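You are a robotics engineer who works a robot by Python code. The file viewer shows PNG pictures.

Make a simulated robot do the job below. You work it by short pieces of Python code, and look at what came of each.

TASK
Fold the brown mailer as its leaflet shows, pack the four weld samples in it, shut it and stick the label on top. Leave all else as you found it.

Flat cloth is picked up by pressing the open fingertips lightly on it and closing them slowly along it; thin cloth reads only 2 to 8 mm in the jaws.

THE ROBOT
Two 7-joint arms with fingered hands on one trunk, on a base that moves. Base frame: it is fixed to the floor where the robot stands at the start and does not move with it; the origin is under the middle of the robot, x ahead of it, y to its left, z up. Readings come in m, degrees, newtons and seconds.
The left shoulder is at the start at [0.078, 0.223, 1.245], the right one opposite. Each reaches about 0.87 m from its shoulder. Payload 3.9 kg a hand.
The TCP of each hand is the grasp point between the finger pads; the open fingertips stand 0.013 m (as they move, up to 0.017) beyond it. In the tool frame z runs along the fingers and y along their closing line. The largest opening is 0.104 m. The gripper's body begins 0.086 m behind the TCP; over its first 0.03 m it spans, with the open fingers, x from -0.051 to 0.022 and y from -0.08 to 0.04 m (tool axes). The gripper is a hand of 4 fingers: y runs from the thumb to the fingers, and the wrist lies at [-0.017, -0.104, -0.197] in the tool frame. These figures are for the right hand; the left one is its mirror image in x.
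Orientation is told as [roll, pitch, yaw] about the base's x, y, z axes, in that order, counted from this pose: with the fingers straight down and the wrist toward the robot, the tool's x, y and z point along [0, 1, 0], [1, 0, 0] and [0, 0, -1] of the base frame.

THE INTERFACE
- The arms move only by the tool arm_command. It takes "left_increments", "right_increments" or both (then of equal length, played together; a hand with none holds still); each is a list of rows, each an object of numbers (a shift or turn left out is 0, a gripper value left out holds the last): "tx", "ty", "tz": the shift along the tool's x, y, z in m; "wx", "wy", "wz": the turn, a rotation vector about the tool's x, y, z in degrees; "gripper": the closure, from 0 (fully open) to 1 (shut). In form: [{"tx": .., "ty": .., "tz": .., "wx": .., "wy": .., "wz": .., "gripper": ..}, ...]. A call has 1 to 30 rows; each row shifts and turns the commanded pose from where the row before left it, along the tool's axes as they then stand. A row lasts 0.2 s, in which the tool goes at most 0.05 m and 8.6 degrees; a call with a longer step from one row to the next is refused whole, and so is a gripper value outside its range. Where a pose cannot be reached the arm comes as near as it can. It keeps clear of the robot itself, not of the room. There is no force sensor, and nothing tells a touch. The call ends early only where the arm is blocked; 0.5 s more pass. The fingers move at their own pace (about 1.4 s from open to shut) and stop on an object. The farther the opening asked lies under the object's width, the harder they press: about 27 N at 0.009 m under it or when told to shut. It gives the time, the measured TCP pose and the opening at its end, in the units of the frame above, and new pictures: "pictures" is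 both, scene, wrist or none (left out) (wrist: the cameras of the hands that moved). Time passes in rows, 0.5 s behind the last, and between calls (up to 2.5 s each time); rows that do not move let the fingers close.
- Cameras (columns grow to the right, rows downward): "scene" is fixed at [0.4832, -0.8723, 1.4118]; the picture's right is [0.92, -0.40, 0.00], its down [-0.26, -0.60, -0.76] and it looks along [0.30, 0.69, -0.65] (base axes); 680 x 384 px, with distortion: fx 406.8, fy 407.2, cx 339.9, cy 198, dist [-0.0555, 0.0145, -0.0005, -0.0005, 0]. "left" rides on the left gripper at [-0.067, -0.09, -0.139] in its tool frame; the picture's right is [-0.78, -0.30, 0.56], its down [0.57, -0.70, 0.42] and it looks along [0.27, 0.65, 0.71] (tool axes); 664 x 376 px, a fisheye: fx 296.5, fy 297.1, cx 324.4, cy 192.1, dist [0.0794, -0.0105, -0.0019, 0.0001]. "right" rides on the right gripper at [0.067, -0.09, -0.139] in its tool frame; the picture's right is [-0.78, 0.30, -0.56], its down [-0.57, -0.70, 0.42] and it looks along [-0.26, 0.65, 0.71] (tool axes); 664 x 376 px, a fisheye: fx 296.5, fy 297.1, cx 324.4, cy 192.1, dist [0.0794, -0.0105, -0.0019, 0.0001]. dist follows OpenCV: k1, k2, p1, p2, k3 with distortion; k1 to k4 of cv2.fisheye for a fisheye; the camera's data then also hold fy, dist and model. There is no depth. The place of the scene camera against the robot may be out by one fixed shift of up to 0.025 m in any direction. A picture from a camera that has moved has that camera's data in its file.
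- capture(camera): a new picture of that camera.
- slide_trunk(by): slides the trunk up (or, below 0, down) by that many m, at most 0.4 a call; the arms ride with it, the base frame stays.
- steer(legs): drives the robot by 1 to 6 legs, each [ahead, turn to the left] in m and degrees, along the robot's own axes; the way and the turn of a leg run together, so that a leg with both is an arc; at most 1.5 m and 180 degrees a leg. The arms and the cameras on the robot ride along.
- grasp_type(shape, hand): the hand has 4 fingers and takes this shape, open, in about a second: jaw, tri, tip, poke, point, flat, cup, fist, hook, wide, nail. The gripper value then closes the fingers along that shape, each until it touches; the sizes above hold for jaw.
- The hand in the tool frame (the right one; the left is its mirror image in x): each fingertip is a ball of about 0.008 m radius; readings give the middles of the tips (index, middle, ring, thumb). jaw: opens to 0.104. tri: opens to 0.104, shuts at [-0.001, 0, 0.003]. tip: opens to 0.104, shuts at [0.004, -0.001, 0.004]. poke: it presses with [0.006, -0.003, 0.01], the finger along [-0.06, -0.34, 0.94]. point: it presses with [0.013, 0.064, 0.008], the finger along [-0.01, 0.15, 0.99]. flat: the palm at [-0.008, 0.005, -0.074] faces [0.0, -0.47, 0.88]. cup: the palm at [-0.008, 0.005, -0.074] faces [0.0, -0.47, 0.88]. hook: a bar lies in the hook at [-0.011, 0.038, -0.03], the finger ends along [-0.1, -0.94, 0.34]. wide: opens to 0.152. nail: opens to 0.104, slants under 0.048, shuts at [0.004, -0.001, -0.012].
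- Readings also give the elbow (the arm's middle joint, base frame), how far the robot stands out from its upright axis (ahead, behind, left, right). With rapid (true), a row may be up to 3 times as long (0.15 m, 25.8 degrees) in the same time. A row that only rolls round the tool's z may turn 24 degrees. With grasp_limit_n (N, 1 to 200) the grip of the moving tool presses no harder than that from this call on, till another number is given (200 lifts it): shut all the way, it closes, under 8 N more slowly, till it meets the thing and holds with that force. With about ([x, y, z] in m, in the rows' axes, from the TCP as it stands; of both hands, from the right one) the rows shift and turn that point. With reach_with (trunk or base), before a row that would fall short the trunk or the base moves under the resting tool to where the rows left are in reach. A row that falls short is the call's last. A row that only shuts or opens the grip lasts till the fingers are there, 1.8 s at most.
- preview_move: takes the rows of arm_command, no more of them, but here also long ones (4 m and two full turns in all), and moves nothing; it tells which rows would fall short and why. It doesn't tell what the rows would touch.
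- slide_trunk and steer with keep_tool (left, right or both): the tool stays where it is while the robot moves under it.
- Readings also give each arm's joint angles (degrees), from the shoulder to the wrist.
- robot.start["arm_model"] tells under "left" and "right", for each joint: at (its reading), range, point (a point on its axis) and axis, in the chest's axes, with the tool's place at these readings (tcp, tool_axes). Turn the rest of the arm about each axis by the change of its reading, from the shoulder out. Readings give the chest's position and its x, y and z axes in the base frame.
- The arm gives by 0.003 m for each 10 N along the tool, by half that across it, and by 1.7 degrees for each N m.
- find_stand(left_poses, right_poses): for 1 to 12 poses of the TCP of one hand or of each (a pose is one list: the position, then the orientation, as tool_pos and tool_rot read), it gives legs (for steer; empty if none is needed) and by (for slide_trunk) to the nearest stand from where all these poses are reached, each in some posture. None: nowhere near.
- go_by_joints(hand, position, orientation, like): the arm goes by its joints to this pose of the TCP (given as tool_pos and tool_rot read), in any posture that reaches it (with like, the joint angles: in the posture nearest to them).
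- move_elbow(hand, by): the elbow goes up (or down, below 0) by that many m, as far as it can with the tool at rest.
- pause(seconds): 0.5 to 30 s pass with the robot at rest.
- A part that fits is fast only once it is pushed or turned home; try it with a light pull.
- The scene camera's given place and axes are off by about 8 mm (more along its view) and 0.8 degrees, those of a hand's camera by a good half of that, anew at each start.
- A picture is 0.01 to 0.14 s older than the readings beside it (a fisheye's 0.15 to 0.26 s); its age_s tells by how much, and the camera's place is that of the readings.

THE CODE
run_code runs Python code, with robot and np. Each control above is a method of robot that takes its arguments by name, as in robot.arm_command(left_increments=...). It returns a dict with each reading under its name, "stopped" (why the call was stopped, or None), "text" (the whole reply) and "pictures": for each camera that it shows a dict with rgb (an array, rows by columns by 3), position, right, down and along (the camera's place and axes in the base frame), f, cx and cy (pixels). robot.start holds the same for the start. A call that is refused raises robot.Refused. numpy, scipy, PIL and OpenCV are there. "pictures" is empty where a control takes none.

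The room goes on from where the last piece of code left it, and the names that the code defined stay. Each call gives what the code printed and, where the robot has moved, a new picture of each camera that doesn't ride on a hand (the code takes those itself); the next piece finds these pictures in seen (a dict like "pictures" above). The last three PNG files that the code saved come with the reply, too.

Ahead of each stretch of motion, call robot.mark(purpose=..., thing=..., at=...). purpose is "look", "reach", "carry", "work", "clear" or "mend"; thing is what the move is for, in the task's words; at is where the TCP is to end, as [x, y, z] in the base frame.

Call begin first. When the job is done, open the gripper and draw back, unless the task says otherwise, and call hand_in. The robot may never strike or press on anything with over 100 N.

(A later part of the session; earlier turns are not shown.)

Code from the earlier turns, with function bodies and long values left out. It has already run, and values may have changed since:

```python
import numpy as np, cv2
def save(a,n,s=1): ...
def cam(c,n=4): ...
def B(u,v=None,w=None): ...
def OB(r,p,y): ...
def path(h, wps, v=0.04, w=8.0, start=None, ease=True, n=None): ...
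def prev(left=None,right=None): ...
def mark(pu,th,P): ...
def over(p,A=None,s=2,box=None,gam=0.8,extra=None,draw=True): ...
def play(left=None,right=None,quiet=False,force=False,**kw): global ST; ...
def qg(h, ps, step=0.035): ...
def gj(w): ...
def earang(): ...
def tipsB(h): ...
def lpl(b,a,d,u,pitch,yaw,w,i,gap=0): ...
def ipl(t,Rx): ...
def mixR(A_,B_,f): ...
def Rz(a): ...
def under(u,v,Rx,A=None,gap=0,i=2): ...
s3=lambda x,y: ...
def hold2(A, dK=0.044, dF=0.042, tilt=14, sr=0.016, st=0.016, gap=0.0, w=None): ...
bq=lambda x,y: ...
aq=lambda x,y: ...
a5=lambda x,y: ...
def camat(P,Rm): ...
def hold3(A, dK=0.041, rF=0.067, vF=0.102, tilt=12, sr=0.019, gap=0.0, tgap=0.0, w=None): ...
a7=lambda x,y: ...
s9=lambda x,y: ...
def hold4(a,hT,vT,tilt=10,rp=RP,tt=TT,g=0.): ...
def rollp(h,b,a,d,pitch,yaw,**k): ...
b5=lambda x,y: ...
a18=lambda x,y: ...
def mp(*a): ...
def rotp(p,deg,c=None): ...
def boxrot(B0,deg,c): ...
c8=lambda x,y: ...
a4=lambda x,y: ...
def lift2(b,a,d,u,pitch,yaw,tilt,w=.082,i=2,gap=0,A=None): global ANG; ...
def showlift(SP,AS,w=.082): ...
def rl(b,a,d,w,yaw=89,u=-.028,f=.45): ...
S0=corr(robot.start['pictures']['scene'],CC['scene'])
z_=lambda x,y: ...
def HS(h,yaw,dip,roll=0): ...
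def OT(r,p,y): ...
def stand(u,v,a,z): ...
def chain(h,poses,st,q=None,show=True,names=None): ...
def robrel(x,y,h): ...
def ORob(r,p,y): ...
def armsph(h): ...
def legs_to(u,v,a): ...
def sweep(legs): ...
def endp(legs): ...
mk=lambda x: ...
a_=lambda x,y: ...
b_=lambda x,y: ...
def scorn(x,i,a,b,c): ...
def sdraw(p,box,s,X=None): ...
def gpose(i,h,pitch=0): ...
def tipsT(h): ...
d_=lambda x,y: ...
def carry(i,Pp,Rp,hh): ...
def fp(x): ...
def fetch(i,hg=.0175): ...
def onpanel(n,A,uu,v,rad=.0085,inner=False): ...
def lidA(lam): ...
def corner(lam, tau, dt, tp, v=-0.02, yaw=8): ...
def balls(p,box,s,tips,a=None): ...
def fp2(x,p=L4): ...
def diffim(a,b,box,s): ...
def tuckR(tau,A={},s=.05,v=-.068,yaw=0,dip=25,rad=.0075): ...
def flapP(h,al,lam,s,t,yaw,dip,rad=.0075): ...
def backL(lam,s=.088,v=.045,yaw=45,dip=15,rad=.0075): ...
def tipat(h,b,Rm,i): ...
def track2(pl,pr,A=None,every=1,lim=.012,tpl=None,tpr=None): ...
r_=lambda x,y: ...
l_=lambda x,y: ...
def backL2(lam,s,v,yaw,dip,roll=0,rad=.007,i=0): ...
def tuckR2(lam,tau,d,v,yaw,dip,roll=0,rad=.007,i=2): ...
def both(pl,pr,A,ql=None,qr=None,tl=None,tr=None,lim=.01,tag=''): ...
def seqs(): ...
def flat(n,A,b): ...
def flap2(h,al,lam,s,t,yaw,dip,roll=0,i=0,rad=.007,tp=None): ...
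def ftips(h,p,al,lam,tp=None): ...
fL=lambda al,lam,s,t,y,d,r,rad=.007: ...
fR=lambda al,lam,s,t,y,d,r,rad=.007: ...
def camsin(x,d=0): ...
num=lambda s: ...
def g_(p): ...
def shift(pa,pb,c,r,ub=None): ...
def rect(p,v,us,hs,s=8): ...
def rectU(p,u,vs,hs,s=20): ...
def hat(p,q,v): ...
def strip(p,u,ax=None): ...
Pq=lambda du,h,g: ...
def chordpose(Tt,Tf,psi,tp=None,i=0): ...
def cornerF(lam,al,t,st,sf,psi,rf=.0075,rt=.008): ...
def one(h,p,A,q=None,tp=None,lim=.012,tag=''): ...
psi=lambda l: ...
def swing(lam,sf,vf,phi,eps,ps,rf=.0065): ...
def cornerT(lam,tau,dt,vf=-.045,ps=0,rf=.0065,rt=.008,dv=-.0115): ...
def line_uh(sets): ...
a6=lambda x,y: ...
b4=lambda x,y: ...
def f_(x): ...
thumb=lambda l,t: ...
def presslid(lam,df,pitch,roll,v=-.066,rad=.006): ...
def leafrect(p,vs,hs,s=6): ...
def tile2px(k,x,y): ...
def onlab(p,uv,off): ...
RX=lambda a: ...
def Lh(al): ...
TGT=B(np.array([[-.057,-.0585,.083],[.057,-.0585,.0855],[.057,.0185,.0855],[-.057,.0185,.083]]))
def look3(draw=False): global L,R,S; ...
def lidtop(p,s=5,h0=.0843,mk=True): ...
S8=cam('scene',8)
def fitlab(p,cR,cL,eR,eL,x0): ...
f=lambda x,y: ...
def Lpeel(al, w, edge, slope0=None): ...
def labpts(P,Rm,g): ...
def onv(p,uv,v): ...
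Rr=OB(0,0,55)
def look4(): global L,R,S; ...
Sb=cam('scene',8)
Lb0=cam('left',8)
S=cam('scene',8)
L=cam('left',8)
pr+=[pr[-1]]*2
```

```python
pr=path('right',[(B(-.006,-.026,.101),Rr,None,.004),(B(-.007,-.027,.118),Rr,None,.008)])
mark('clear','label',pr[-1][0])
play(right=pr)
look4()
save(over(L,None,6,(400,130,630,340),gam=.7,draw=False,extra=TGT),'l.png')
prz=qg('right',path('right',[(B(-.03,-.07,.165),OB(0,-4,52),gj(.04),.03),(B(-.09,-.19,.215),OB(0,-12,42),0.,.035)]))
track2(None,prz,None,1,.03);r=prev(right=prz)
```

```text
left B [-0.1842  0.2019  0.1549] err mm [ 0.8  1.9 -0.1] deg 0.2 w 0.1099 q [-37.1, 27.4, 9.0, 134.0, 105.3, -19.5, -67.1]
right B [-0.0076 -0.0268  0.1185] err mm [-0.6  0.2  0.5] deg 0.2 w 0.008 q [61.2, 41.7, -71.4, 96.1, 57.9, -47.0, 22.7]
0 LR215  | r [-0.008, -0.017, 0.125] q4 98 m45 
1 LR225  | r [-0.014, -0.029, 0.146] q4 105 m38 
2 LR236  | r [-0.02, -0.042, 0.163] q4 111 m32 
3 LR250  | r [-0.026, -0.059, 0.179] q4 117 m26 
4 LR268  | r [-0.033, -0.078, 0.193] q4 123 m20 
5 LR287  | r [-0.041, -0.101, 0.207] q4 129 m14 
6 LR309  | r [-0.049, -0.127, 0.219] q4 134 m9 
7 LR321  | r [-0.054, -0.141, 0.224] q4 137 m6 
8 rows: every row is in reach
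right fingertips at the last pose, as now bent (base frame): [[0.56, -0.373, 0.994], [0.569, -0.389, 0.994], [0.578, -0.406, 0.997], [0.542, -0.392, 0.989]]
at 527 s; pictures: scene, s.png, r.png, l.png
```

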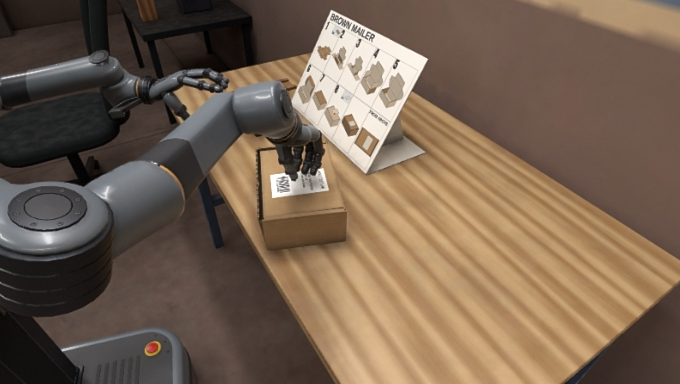

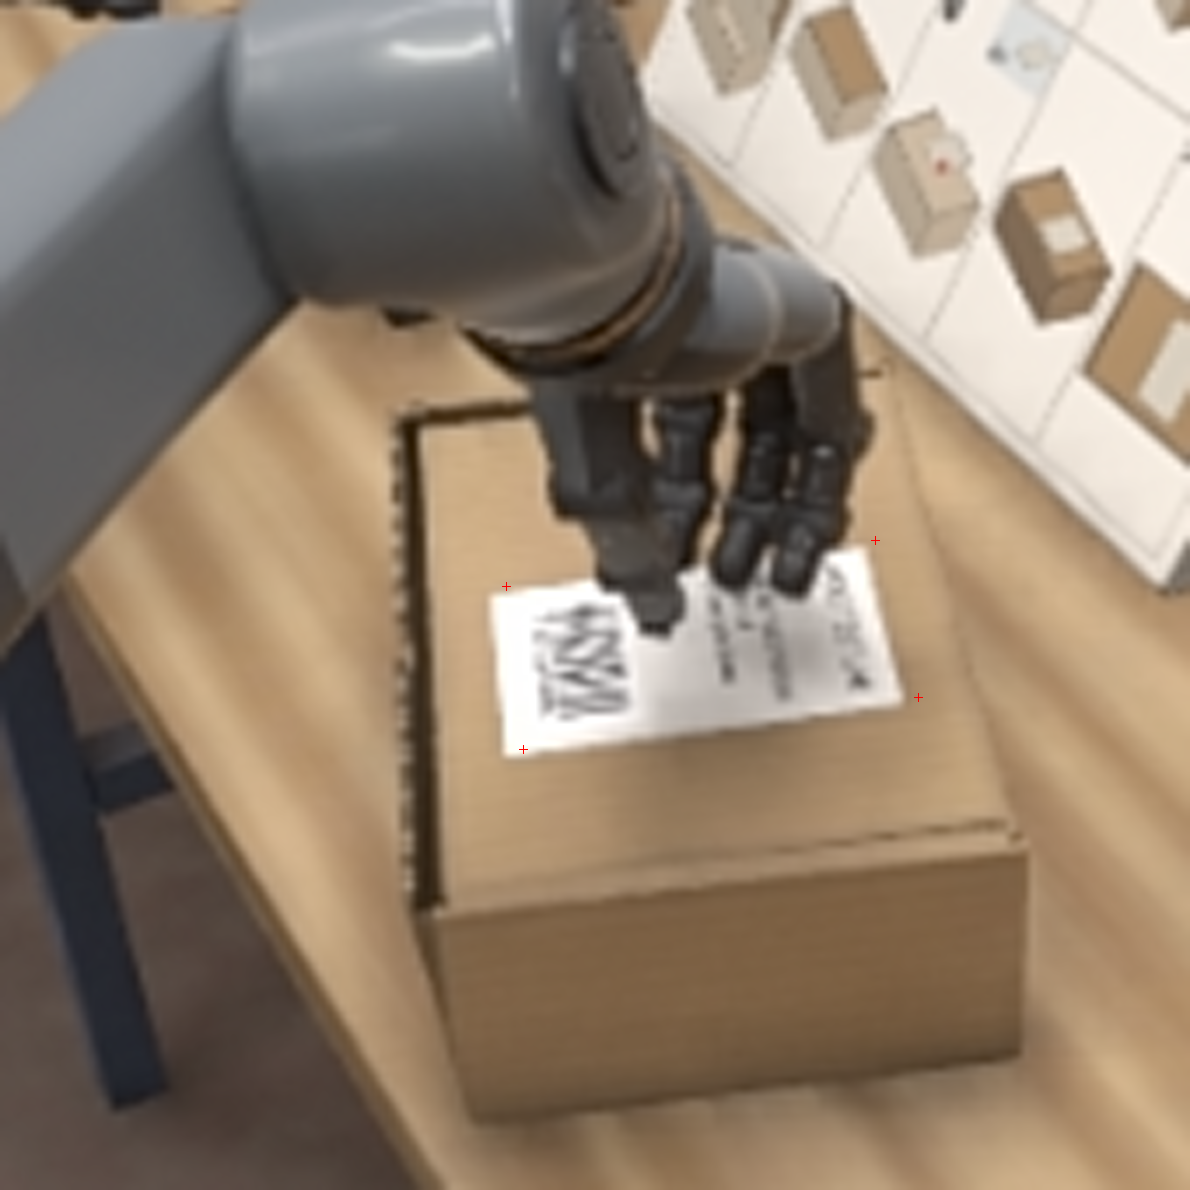

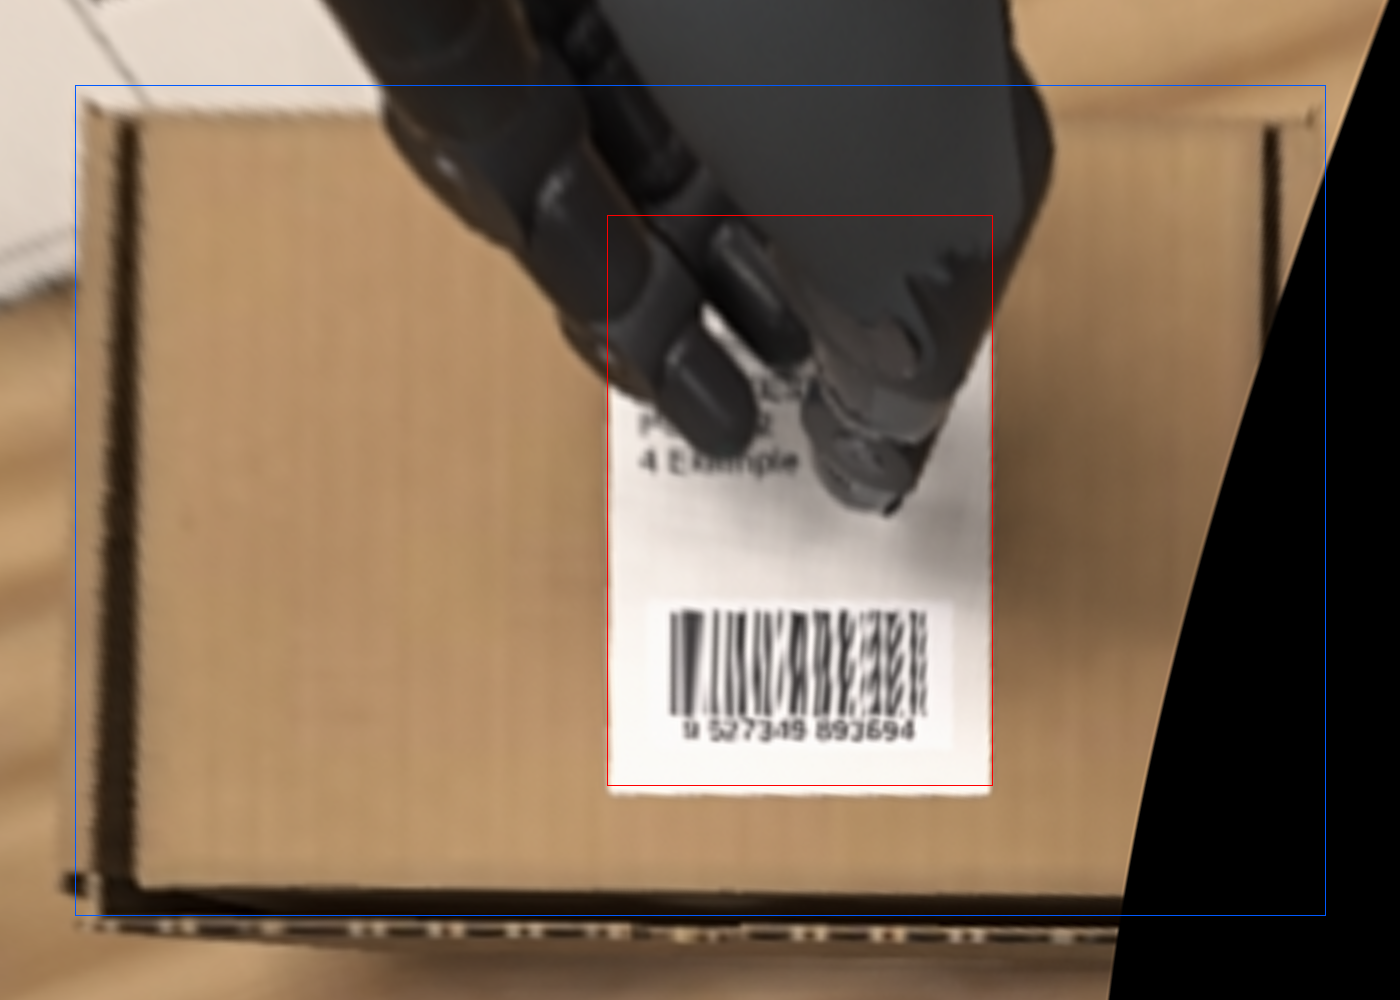

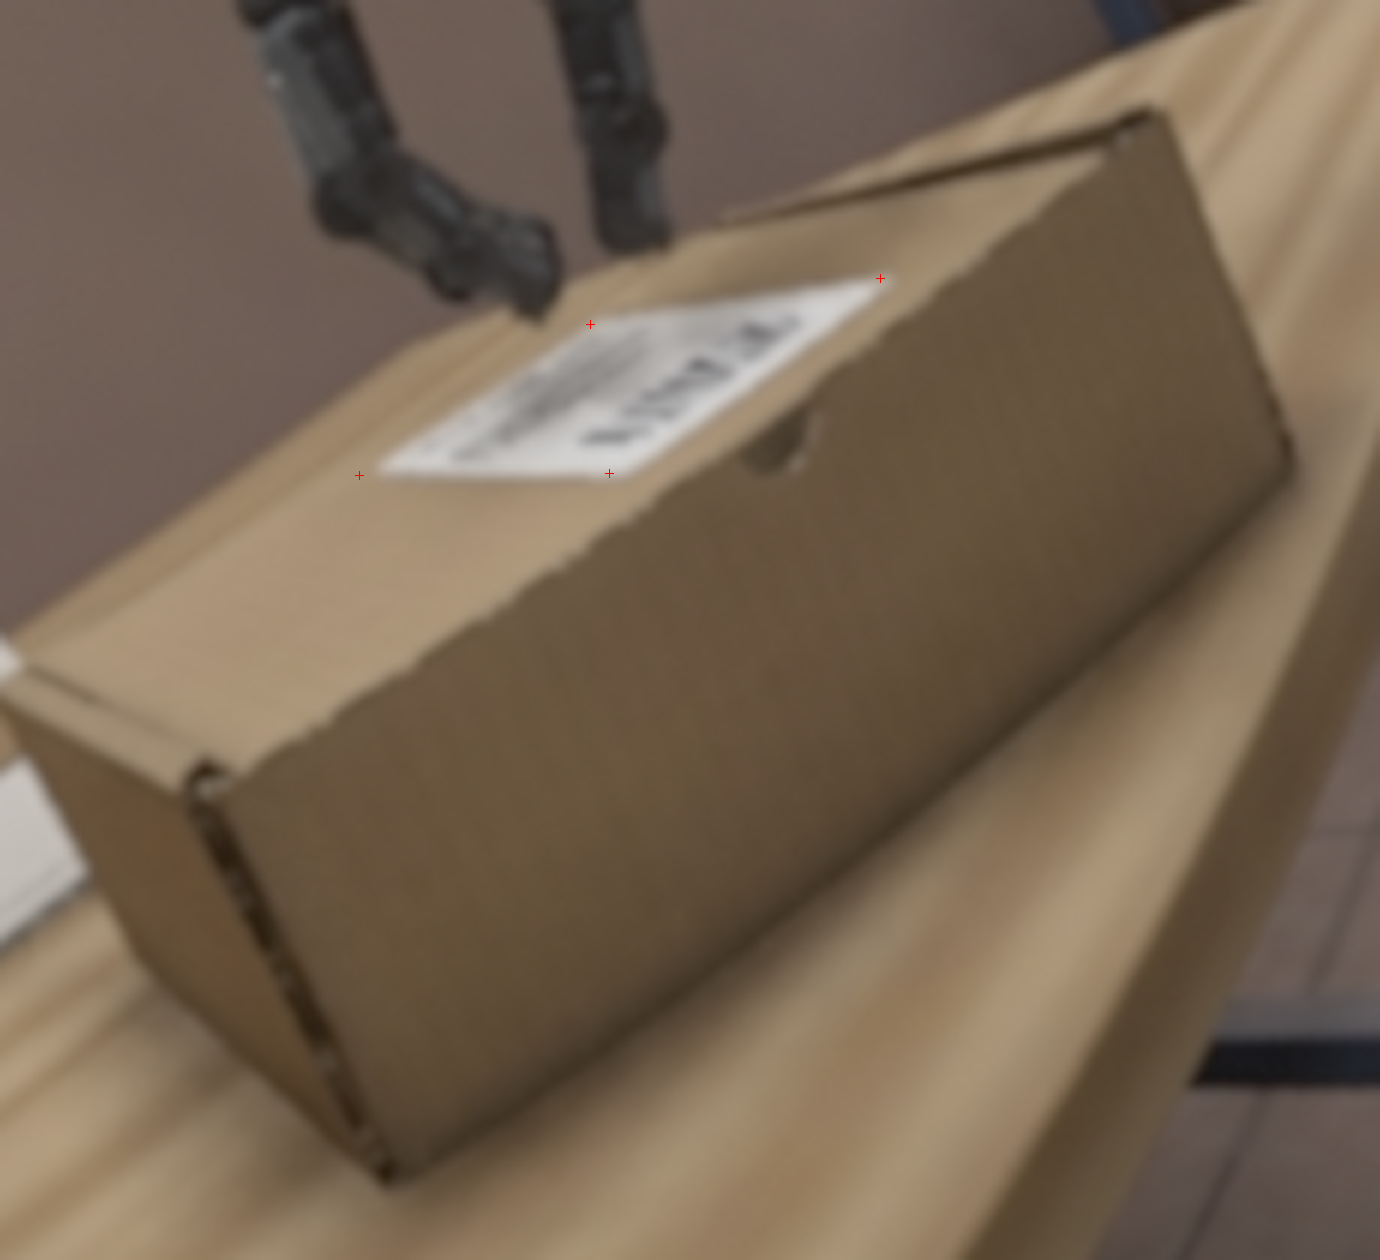

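```python
prz=qg('right',path('right',[(B(-.025,-.075,.165),OB(0,-4,52),gj(.04),.03),(B(-.065,-.20,.215),OB(0,-12,42),0.,.035)]))
mark('clear','mailer',prz[-1][0])
play(right=prz)
L=cam('left',6);R=cam('right',6);S=cam('scene',6)
save(over(R,None,2,gam=.9,draw=False),'r.png')
save(lidtop(R,mk=False),'l.png')
save(np.vstack([over(S0,None,3,(100,0,600,260),draw=False),over(S,None,3,(100,0,600,260),draw=False)]),'s.png')
```

```text
left B [-0.1852  0.202   0.1549] err mm [-0.2  2.  -0.1] deg 0.2 w 0.1099 q [-37.0, 27.0, 9.0, 133.7, 105.5, -19.9, -67.6]
right B [-0.0656 -0.1993  0.2165] err mm [-0.6  0.7  1.5] deg 0.3 w 0.0864 q [41.1, 85.1, -56.2, 133.1, 47.2, -34.3, 41.7]
at 529 s; pictures: scene, r.png, l.png, s.png
```

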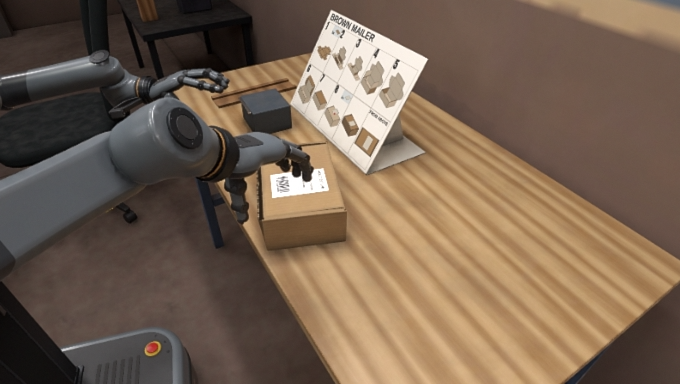

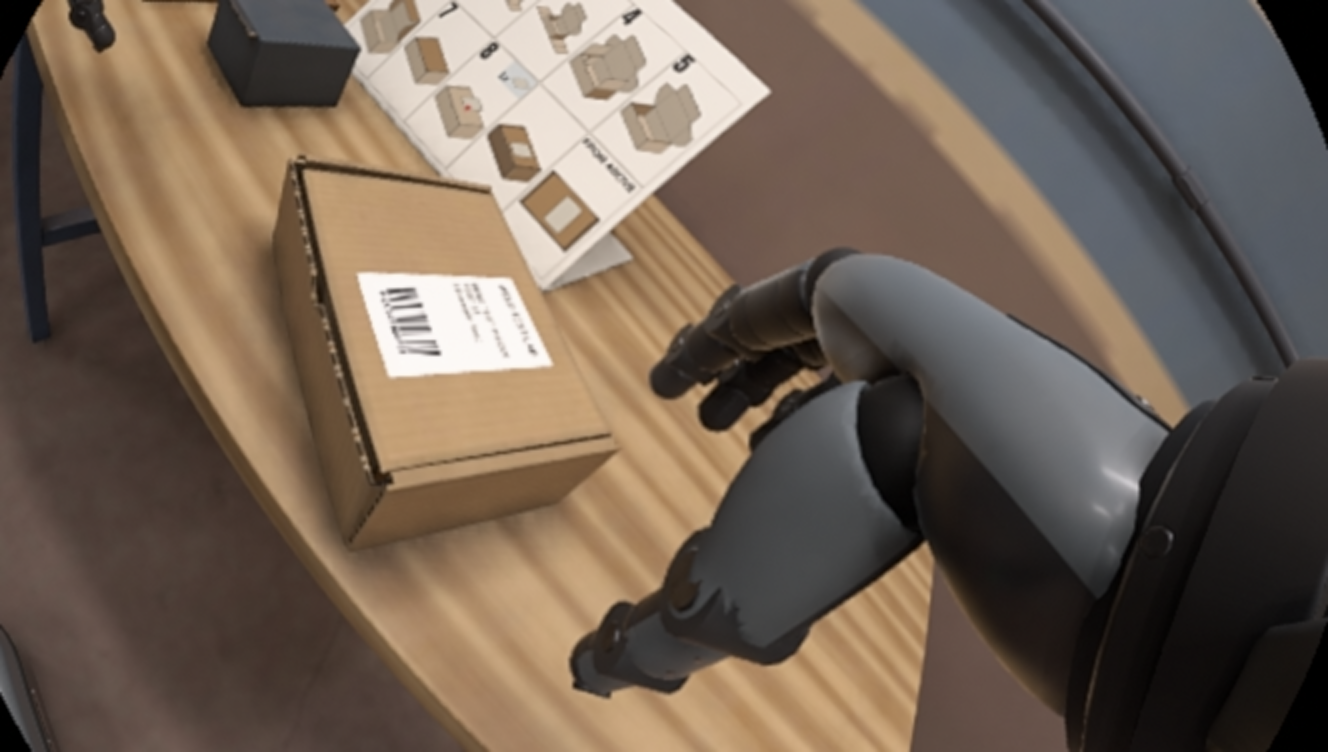

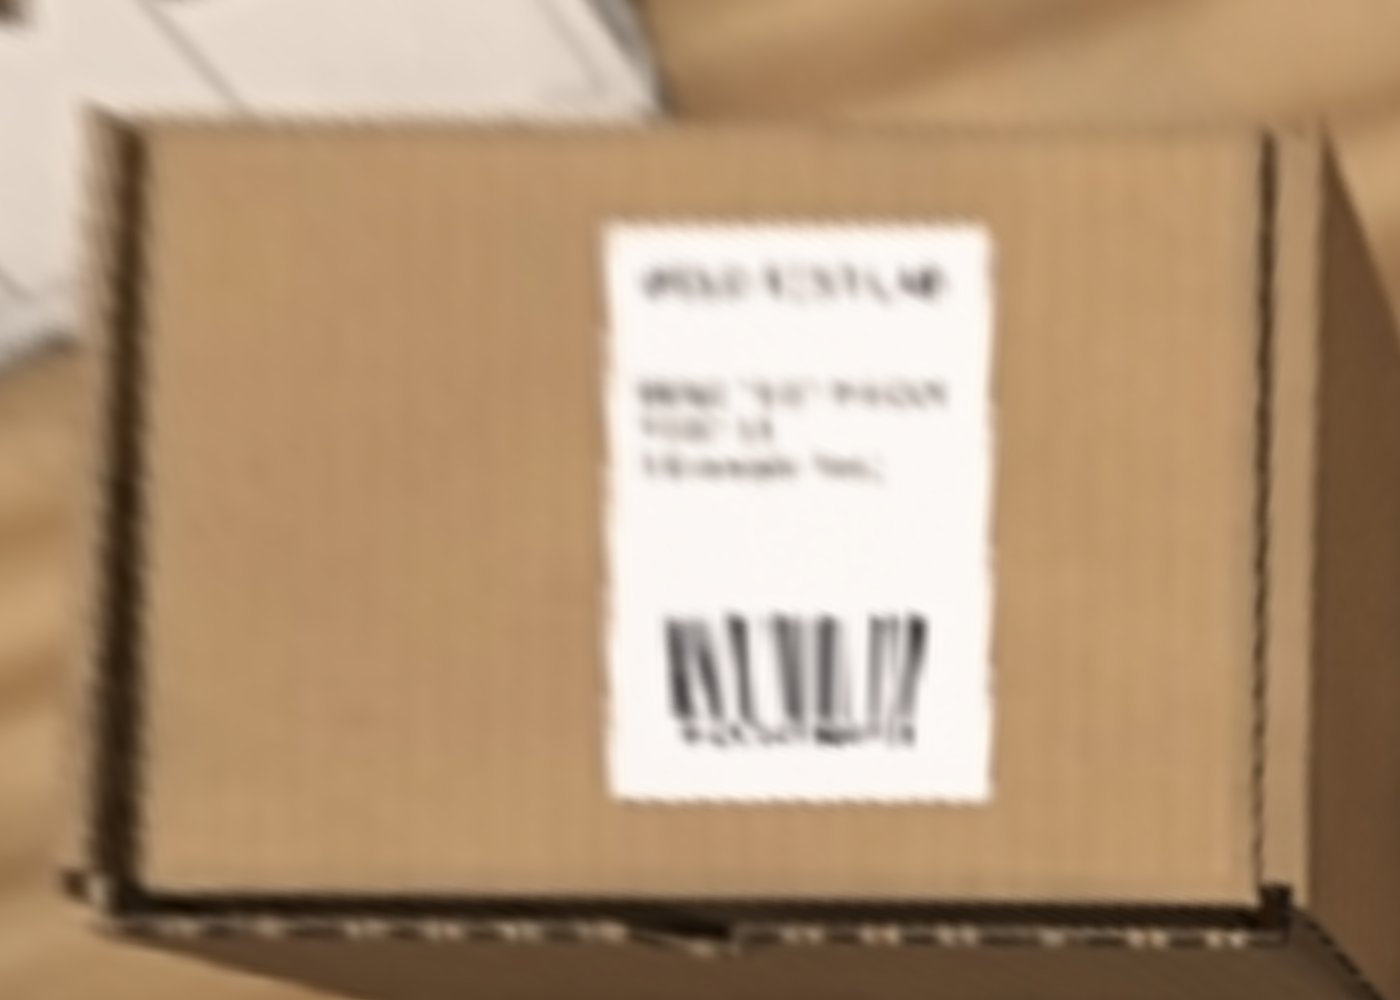

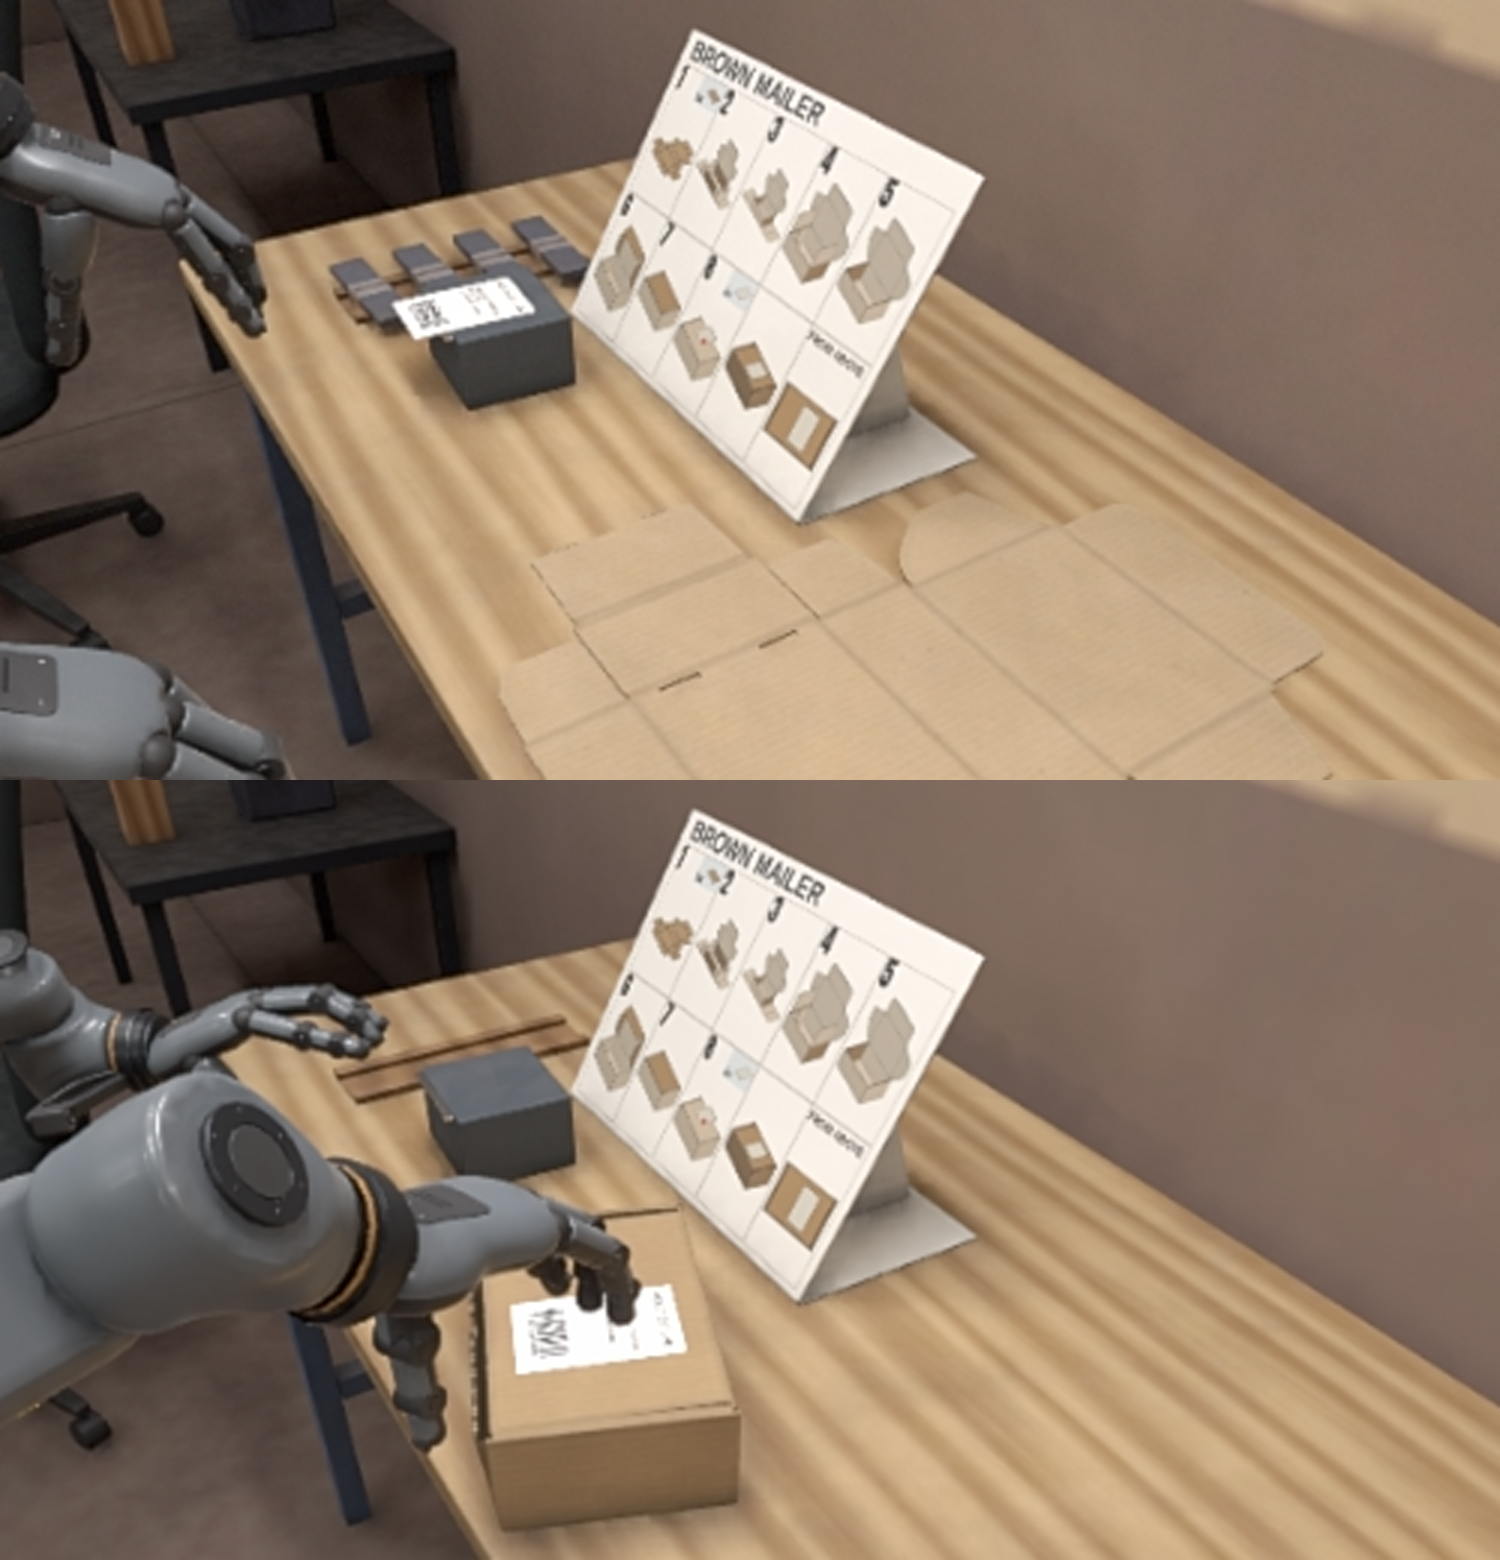

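```python
save(np.hstack([over(p,None,3,(0,0,260,260),gam=.55,draw=False) for p in(S0,S8)]),'s.png')
save(over(R,None,7,(125,65,320,285),gam=.8,draw=False),'r.png')
print(tipsB('right'),tipsB('left'))
```

```text
[[-0.0367 -0.1588  0.2232]
 [-0.021  -0.1742  0.2234]
 [-0.0067 -0.1923  0.226 ]
 [-0.101  -0.2317  0.2031]] [[-0.1516  0.185   0.2059]
 [-0.1436  0.2072  0.2038]
 [-0.1397  0.2305  0.2029]
 [-0.222   0.207   0.1049]]
at 529 s; pictures: s.png, r.png
```

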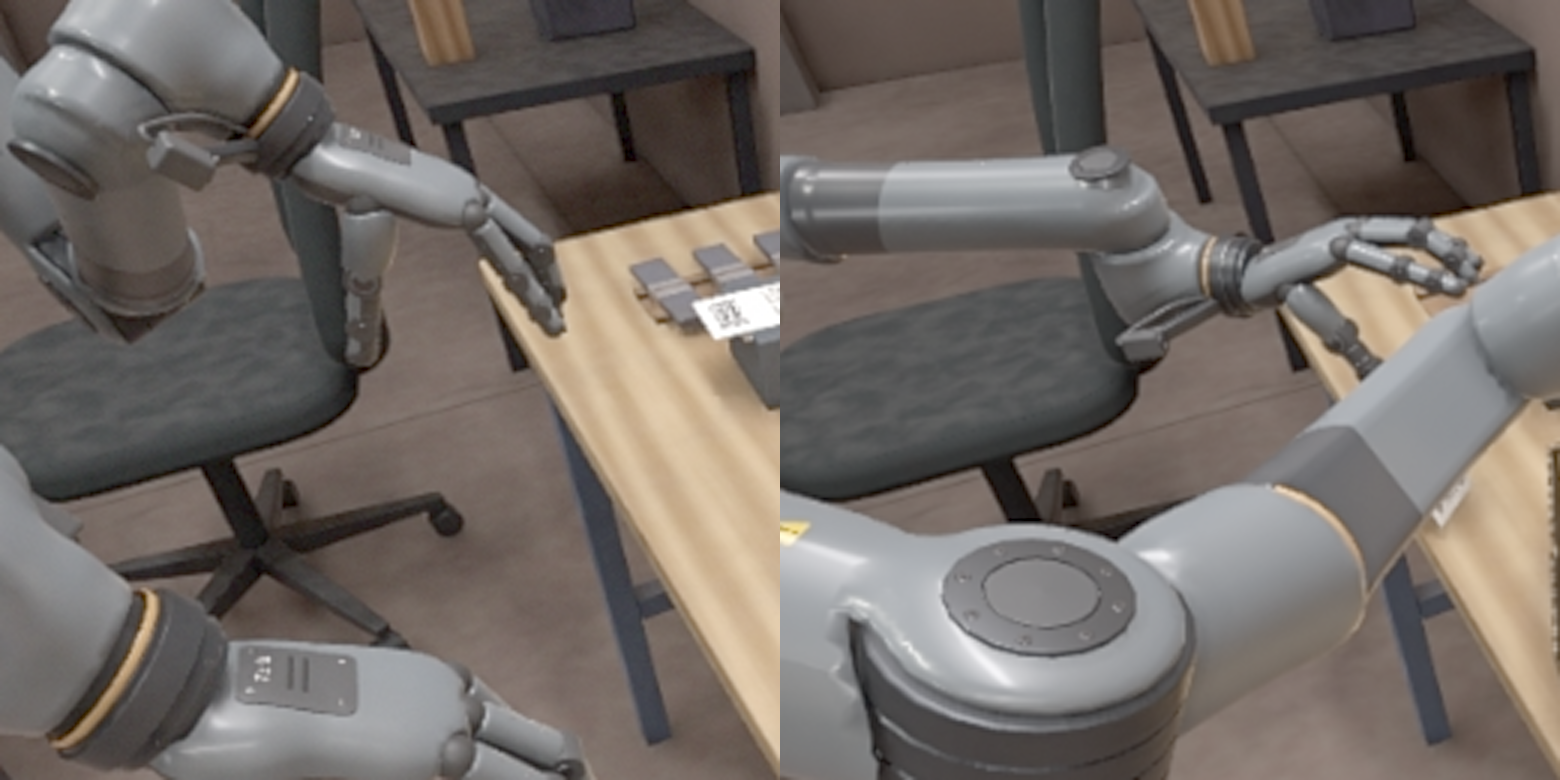

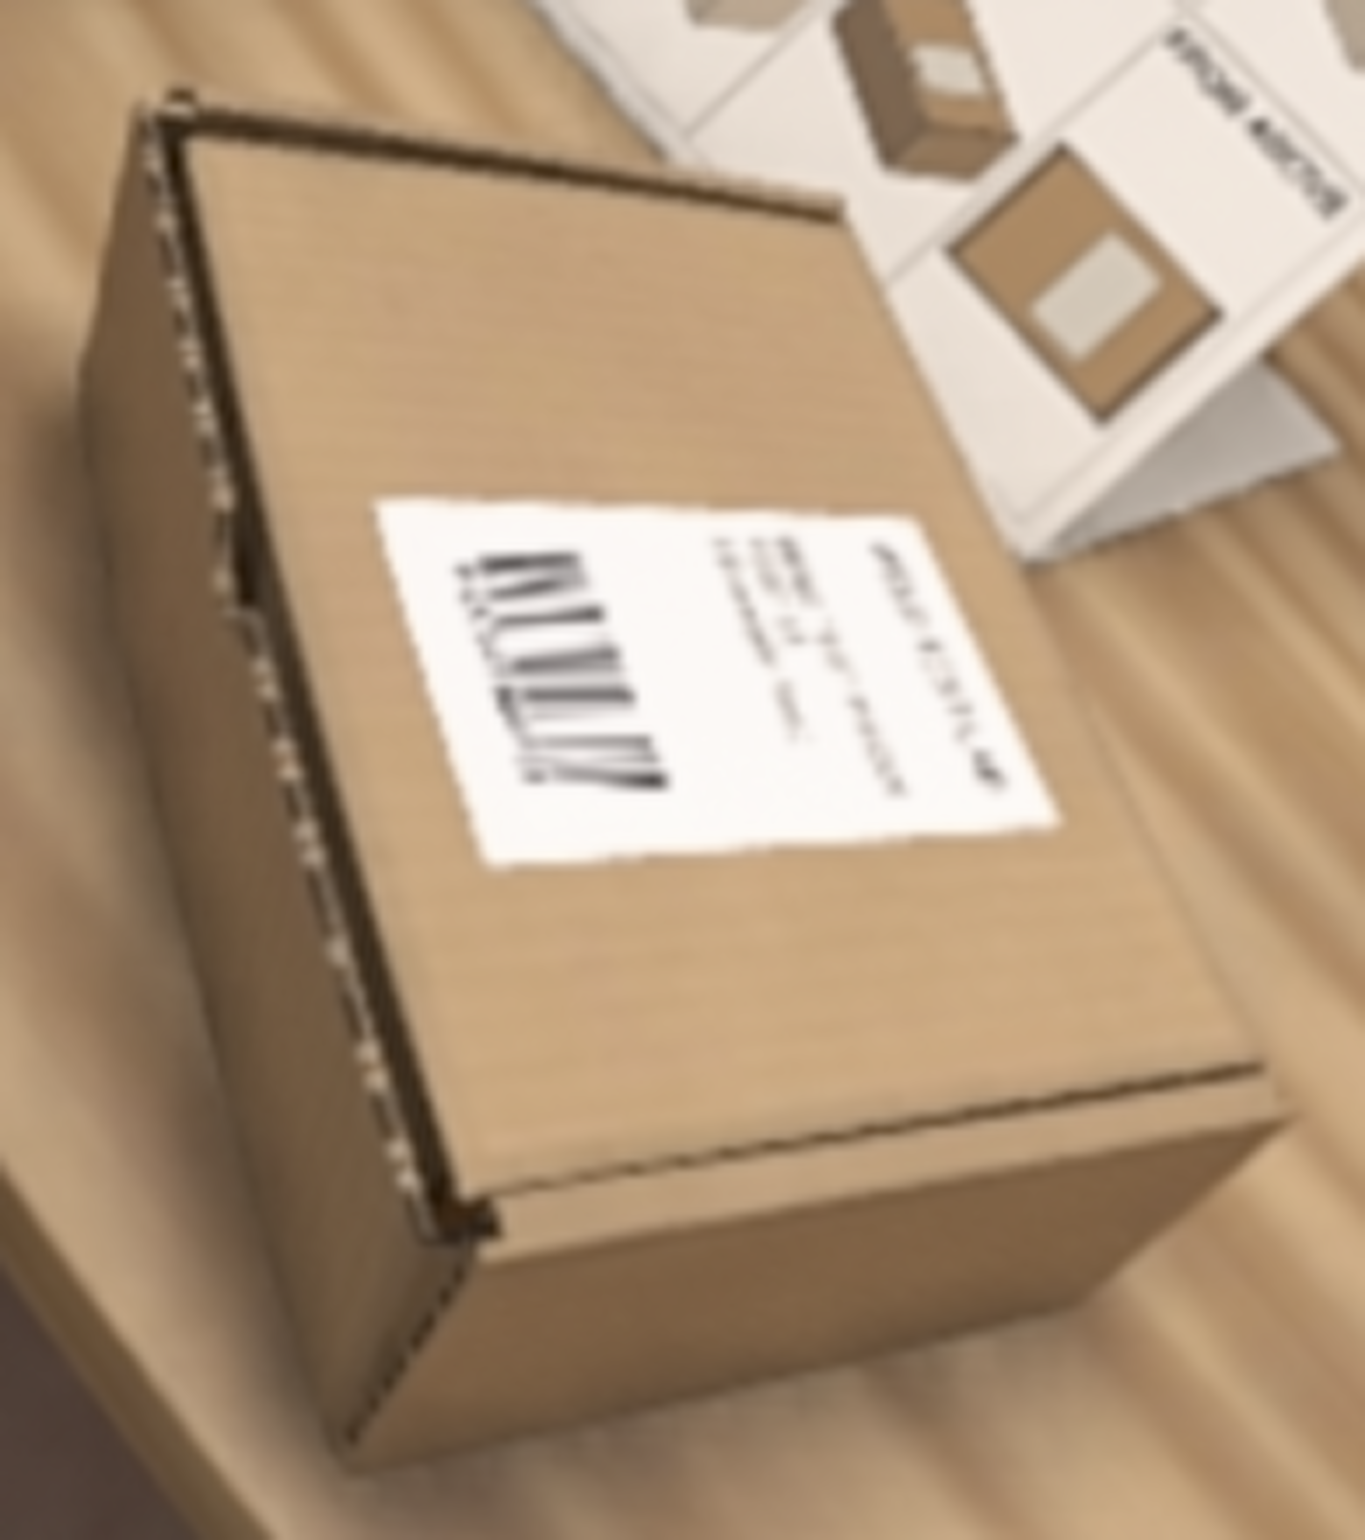

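Request:
hand_in()

```text
Handed in.
```

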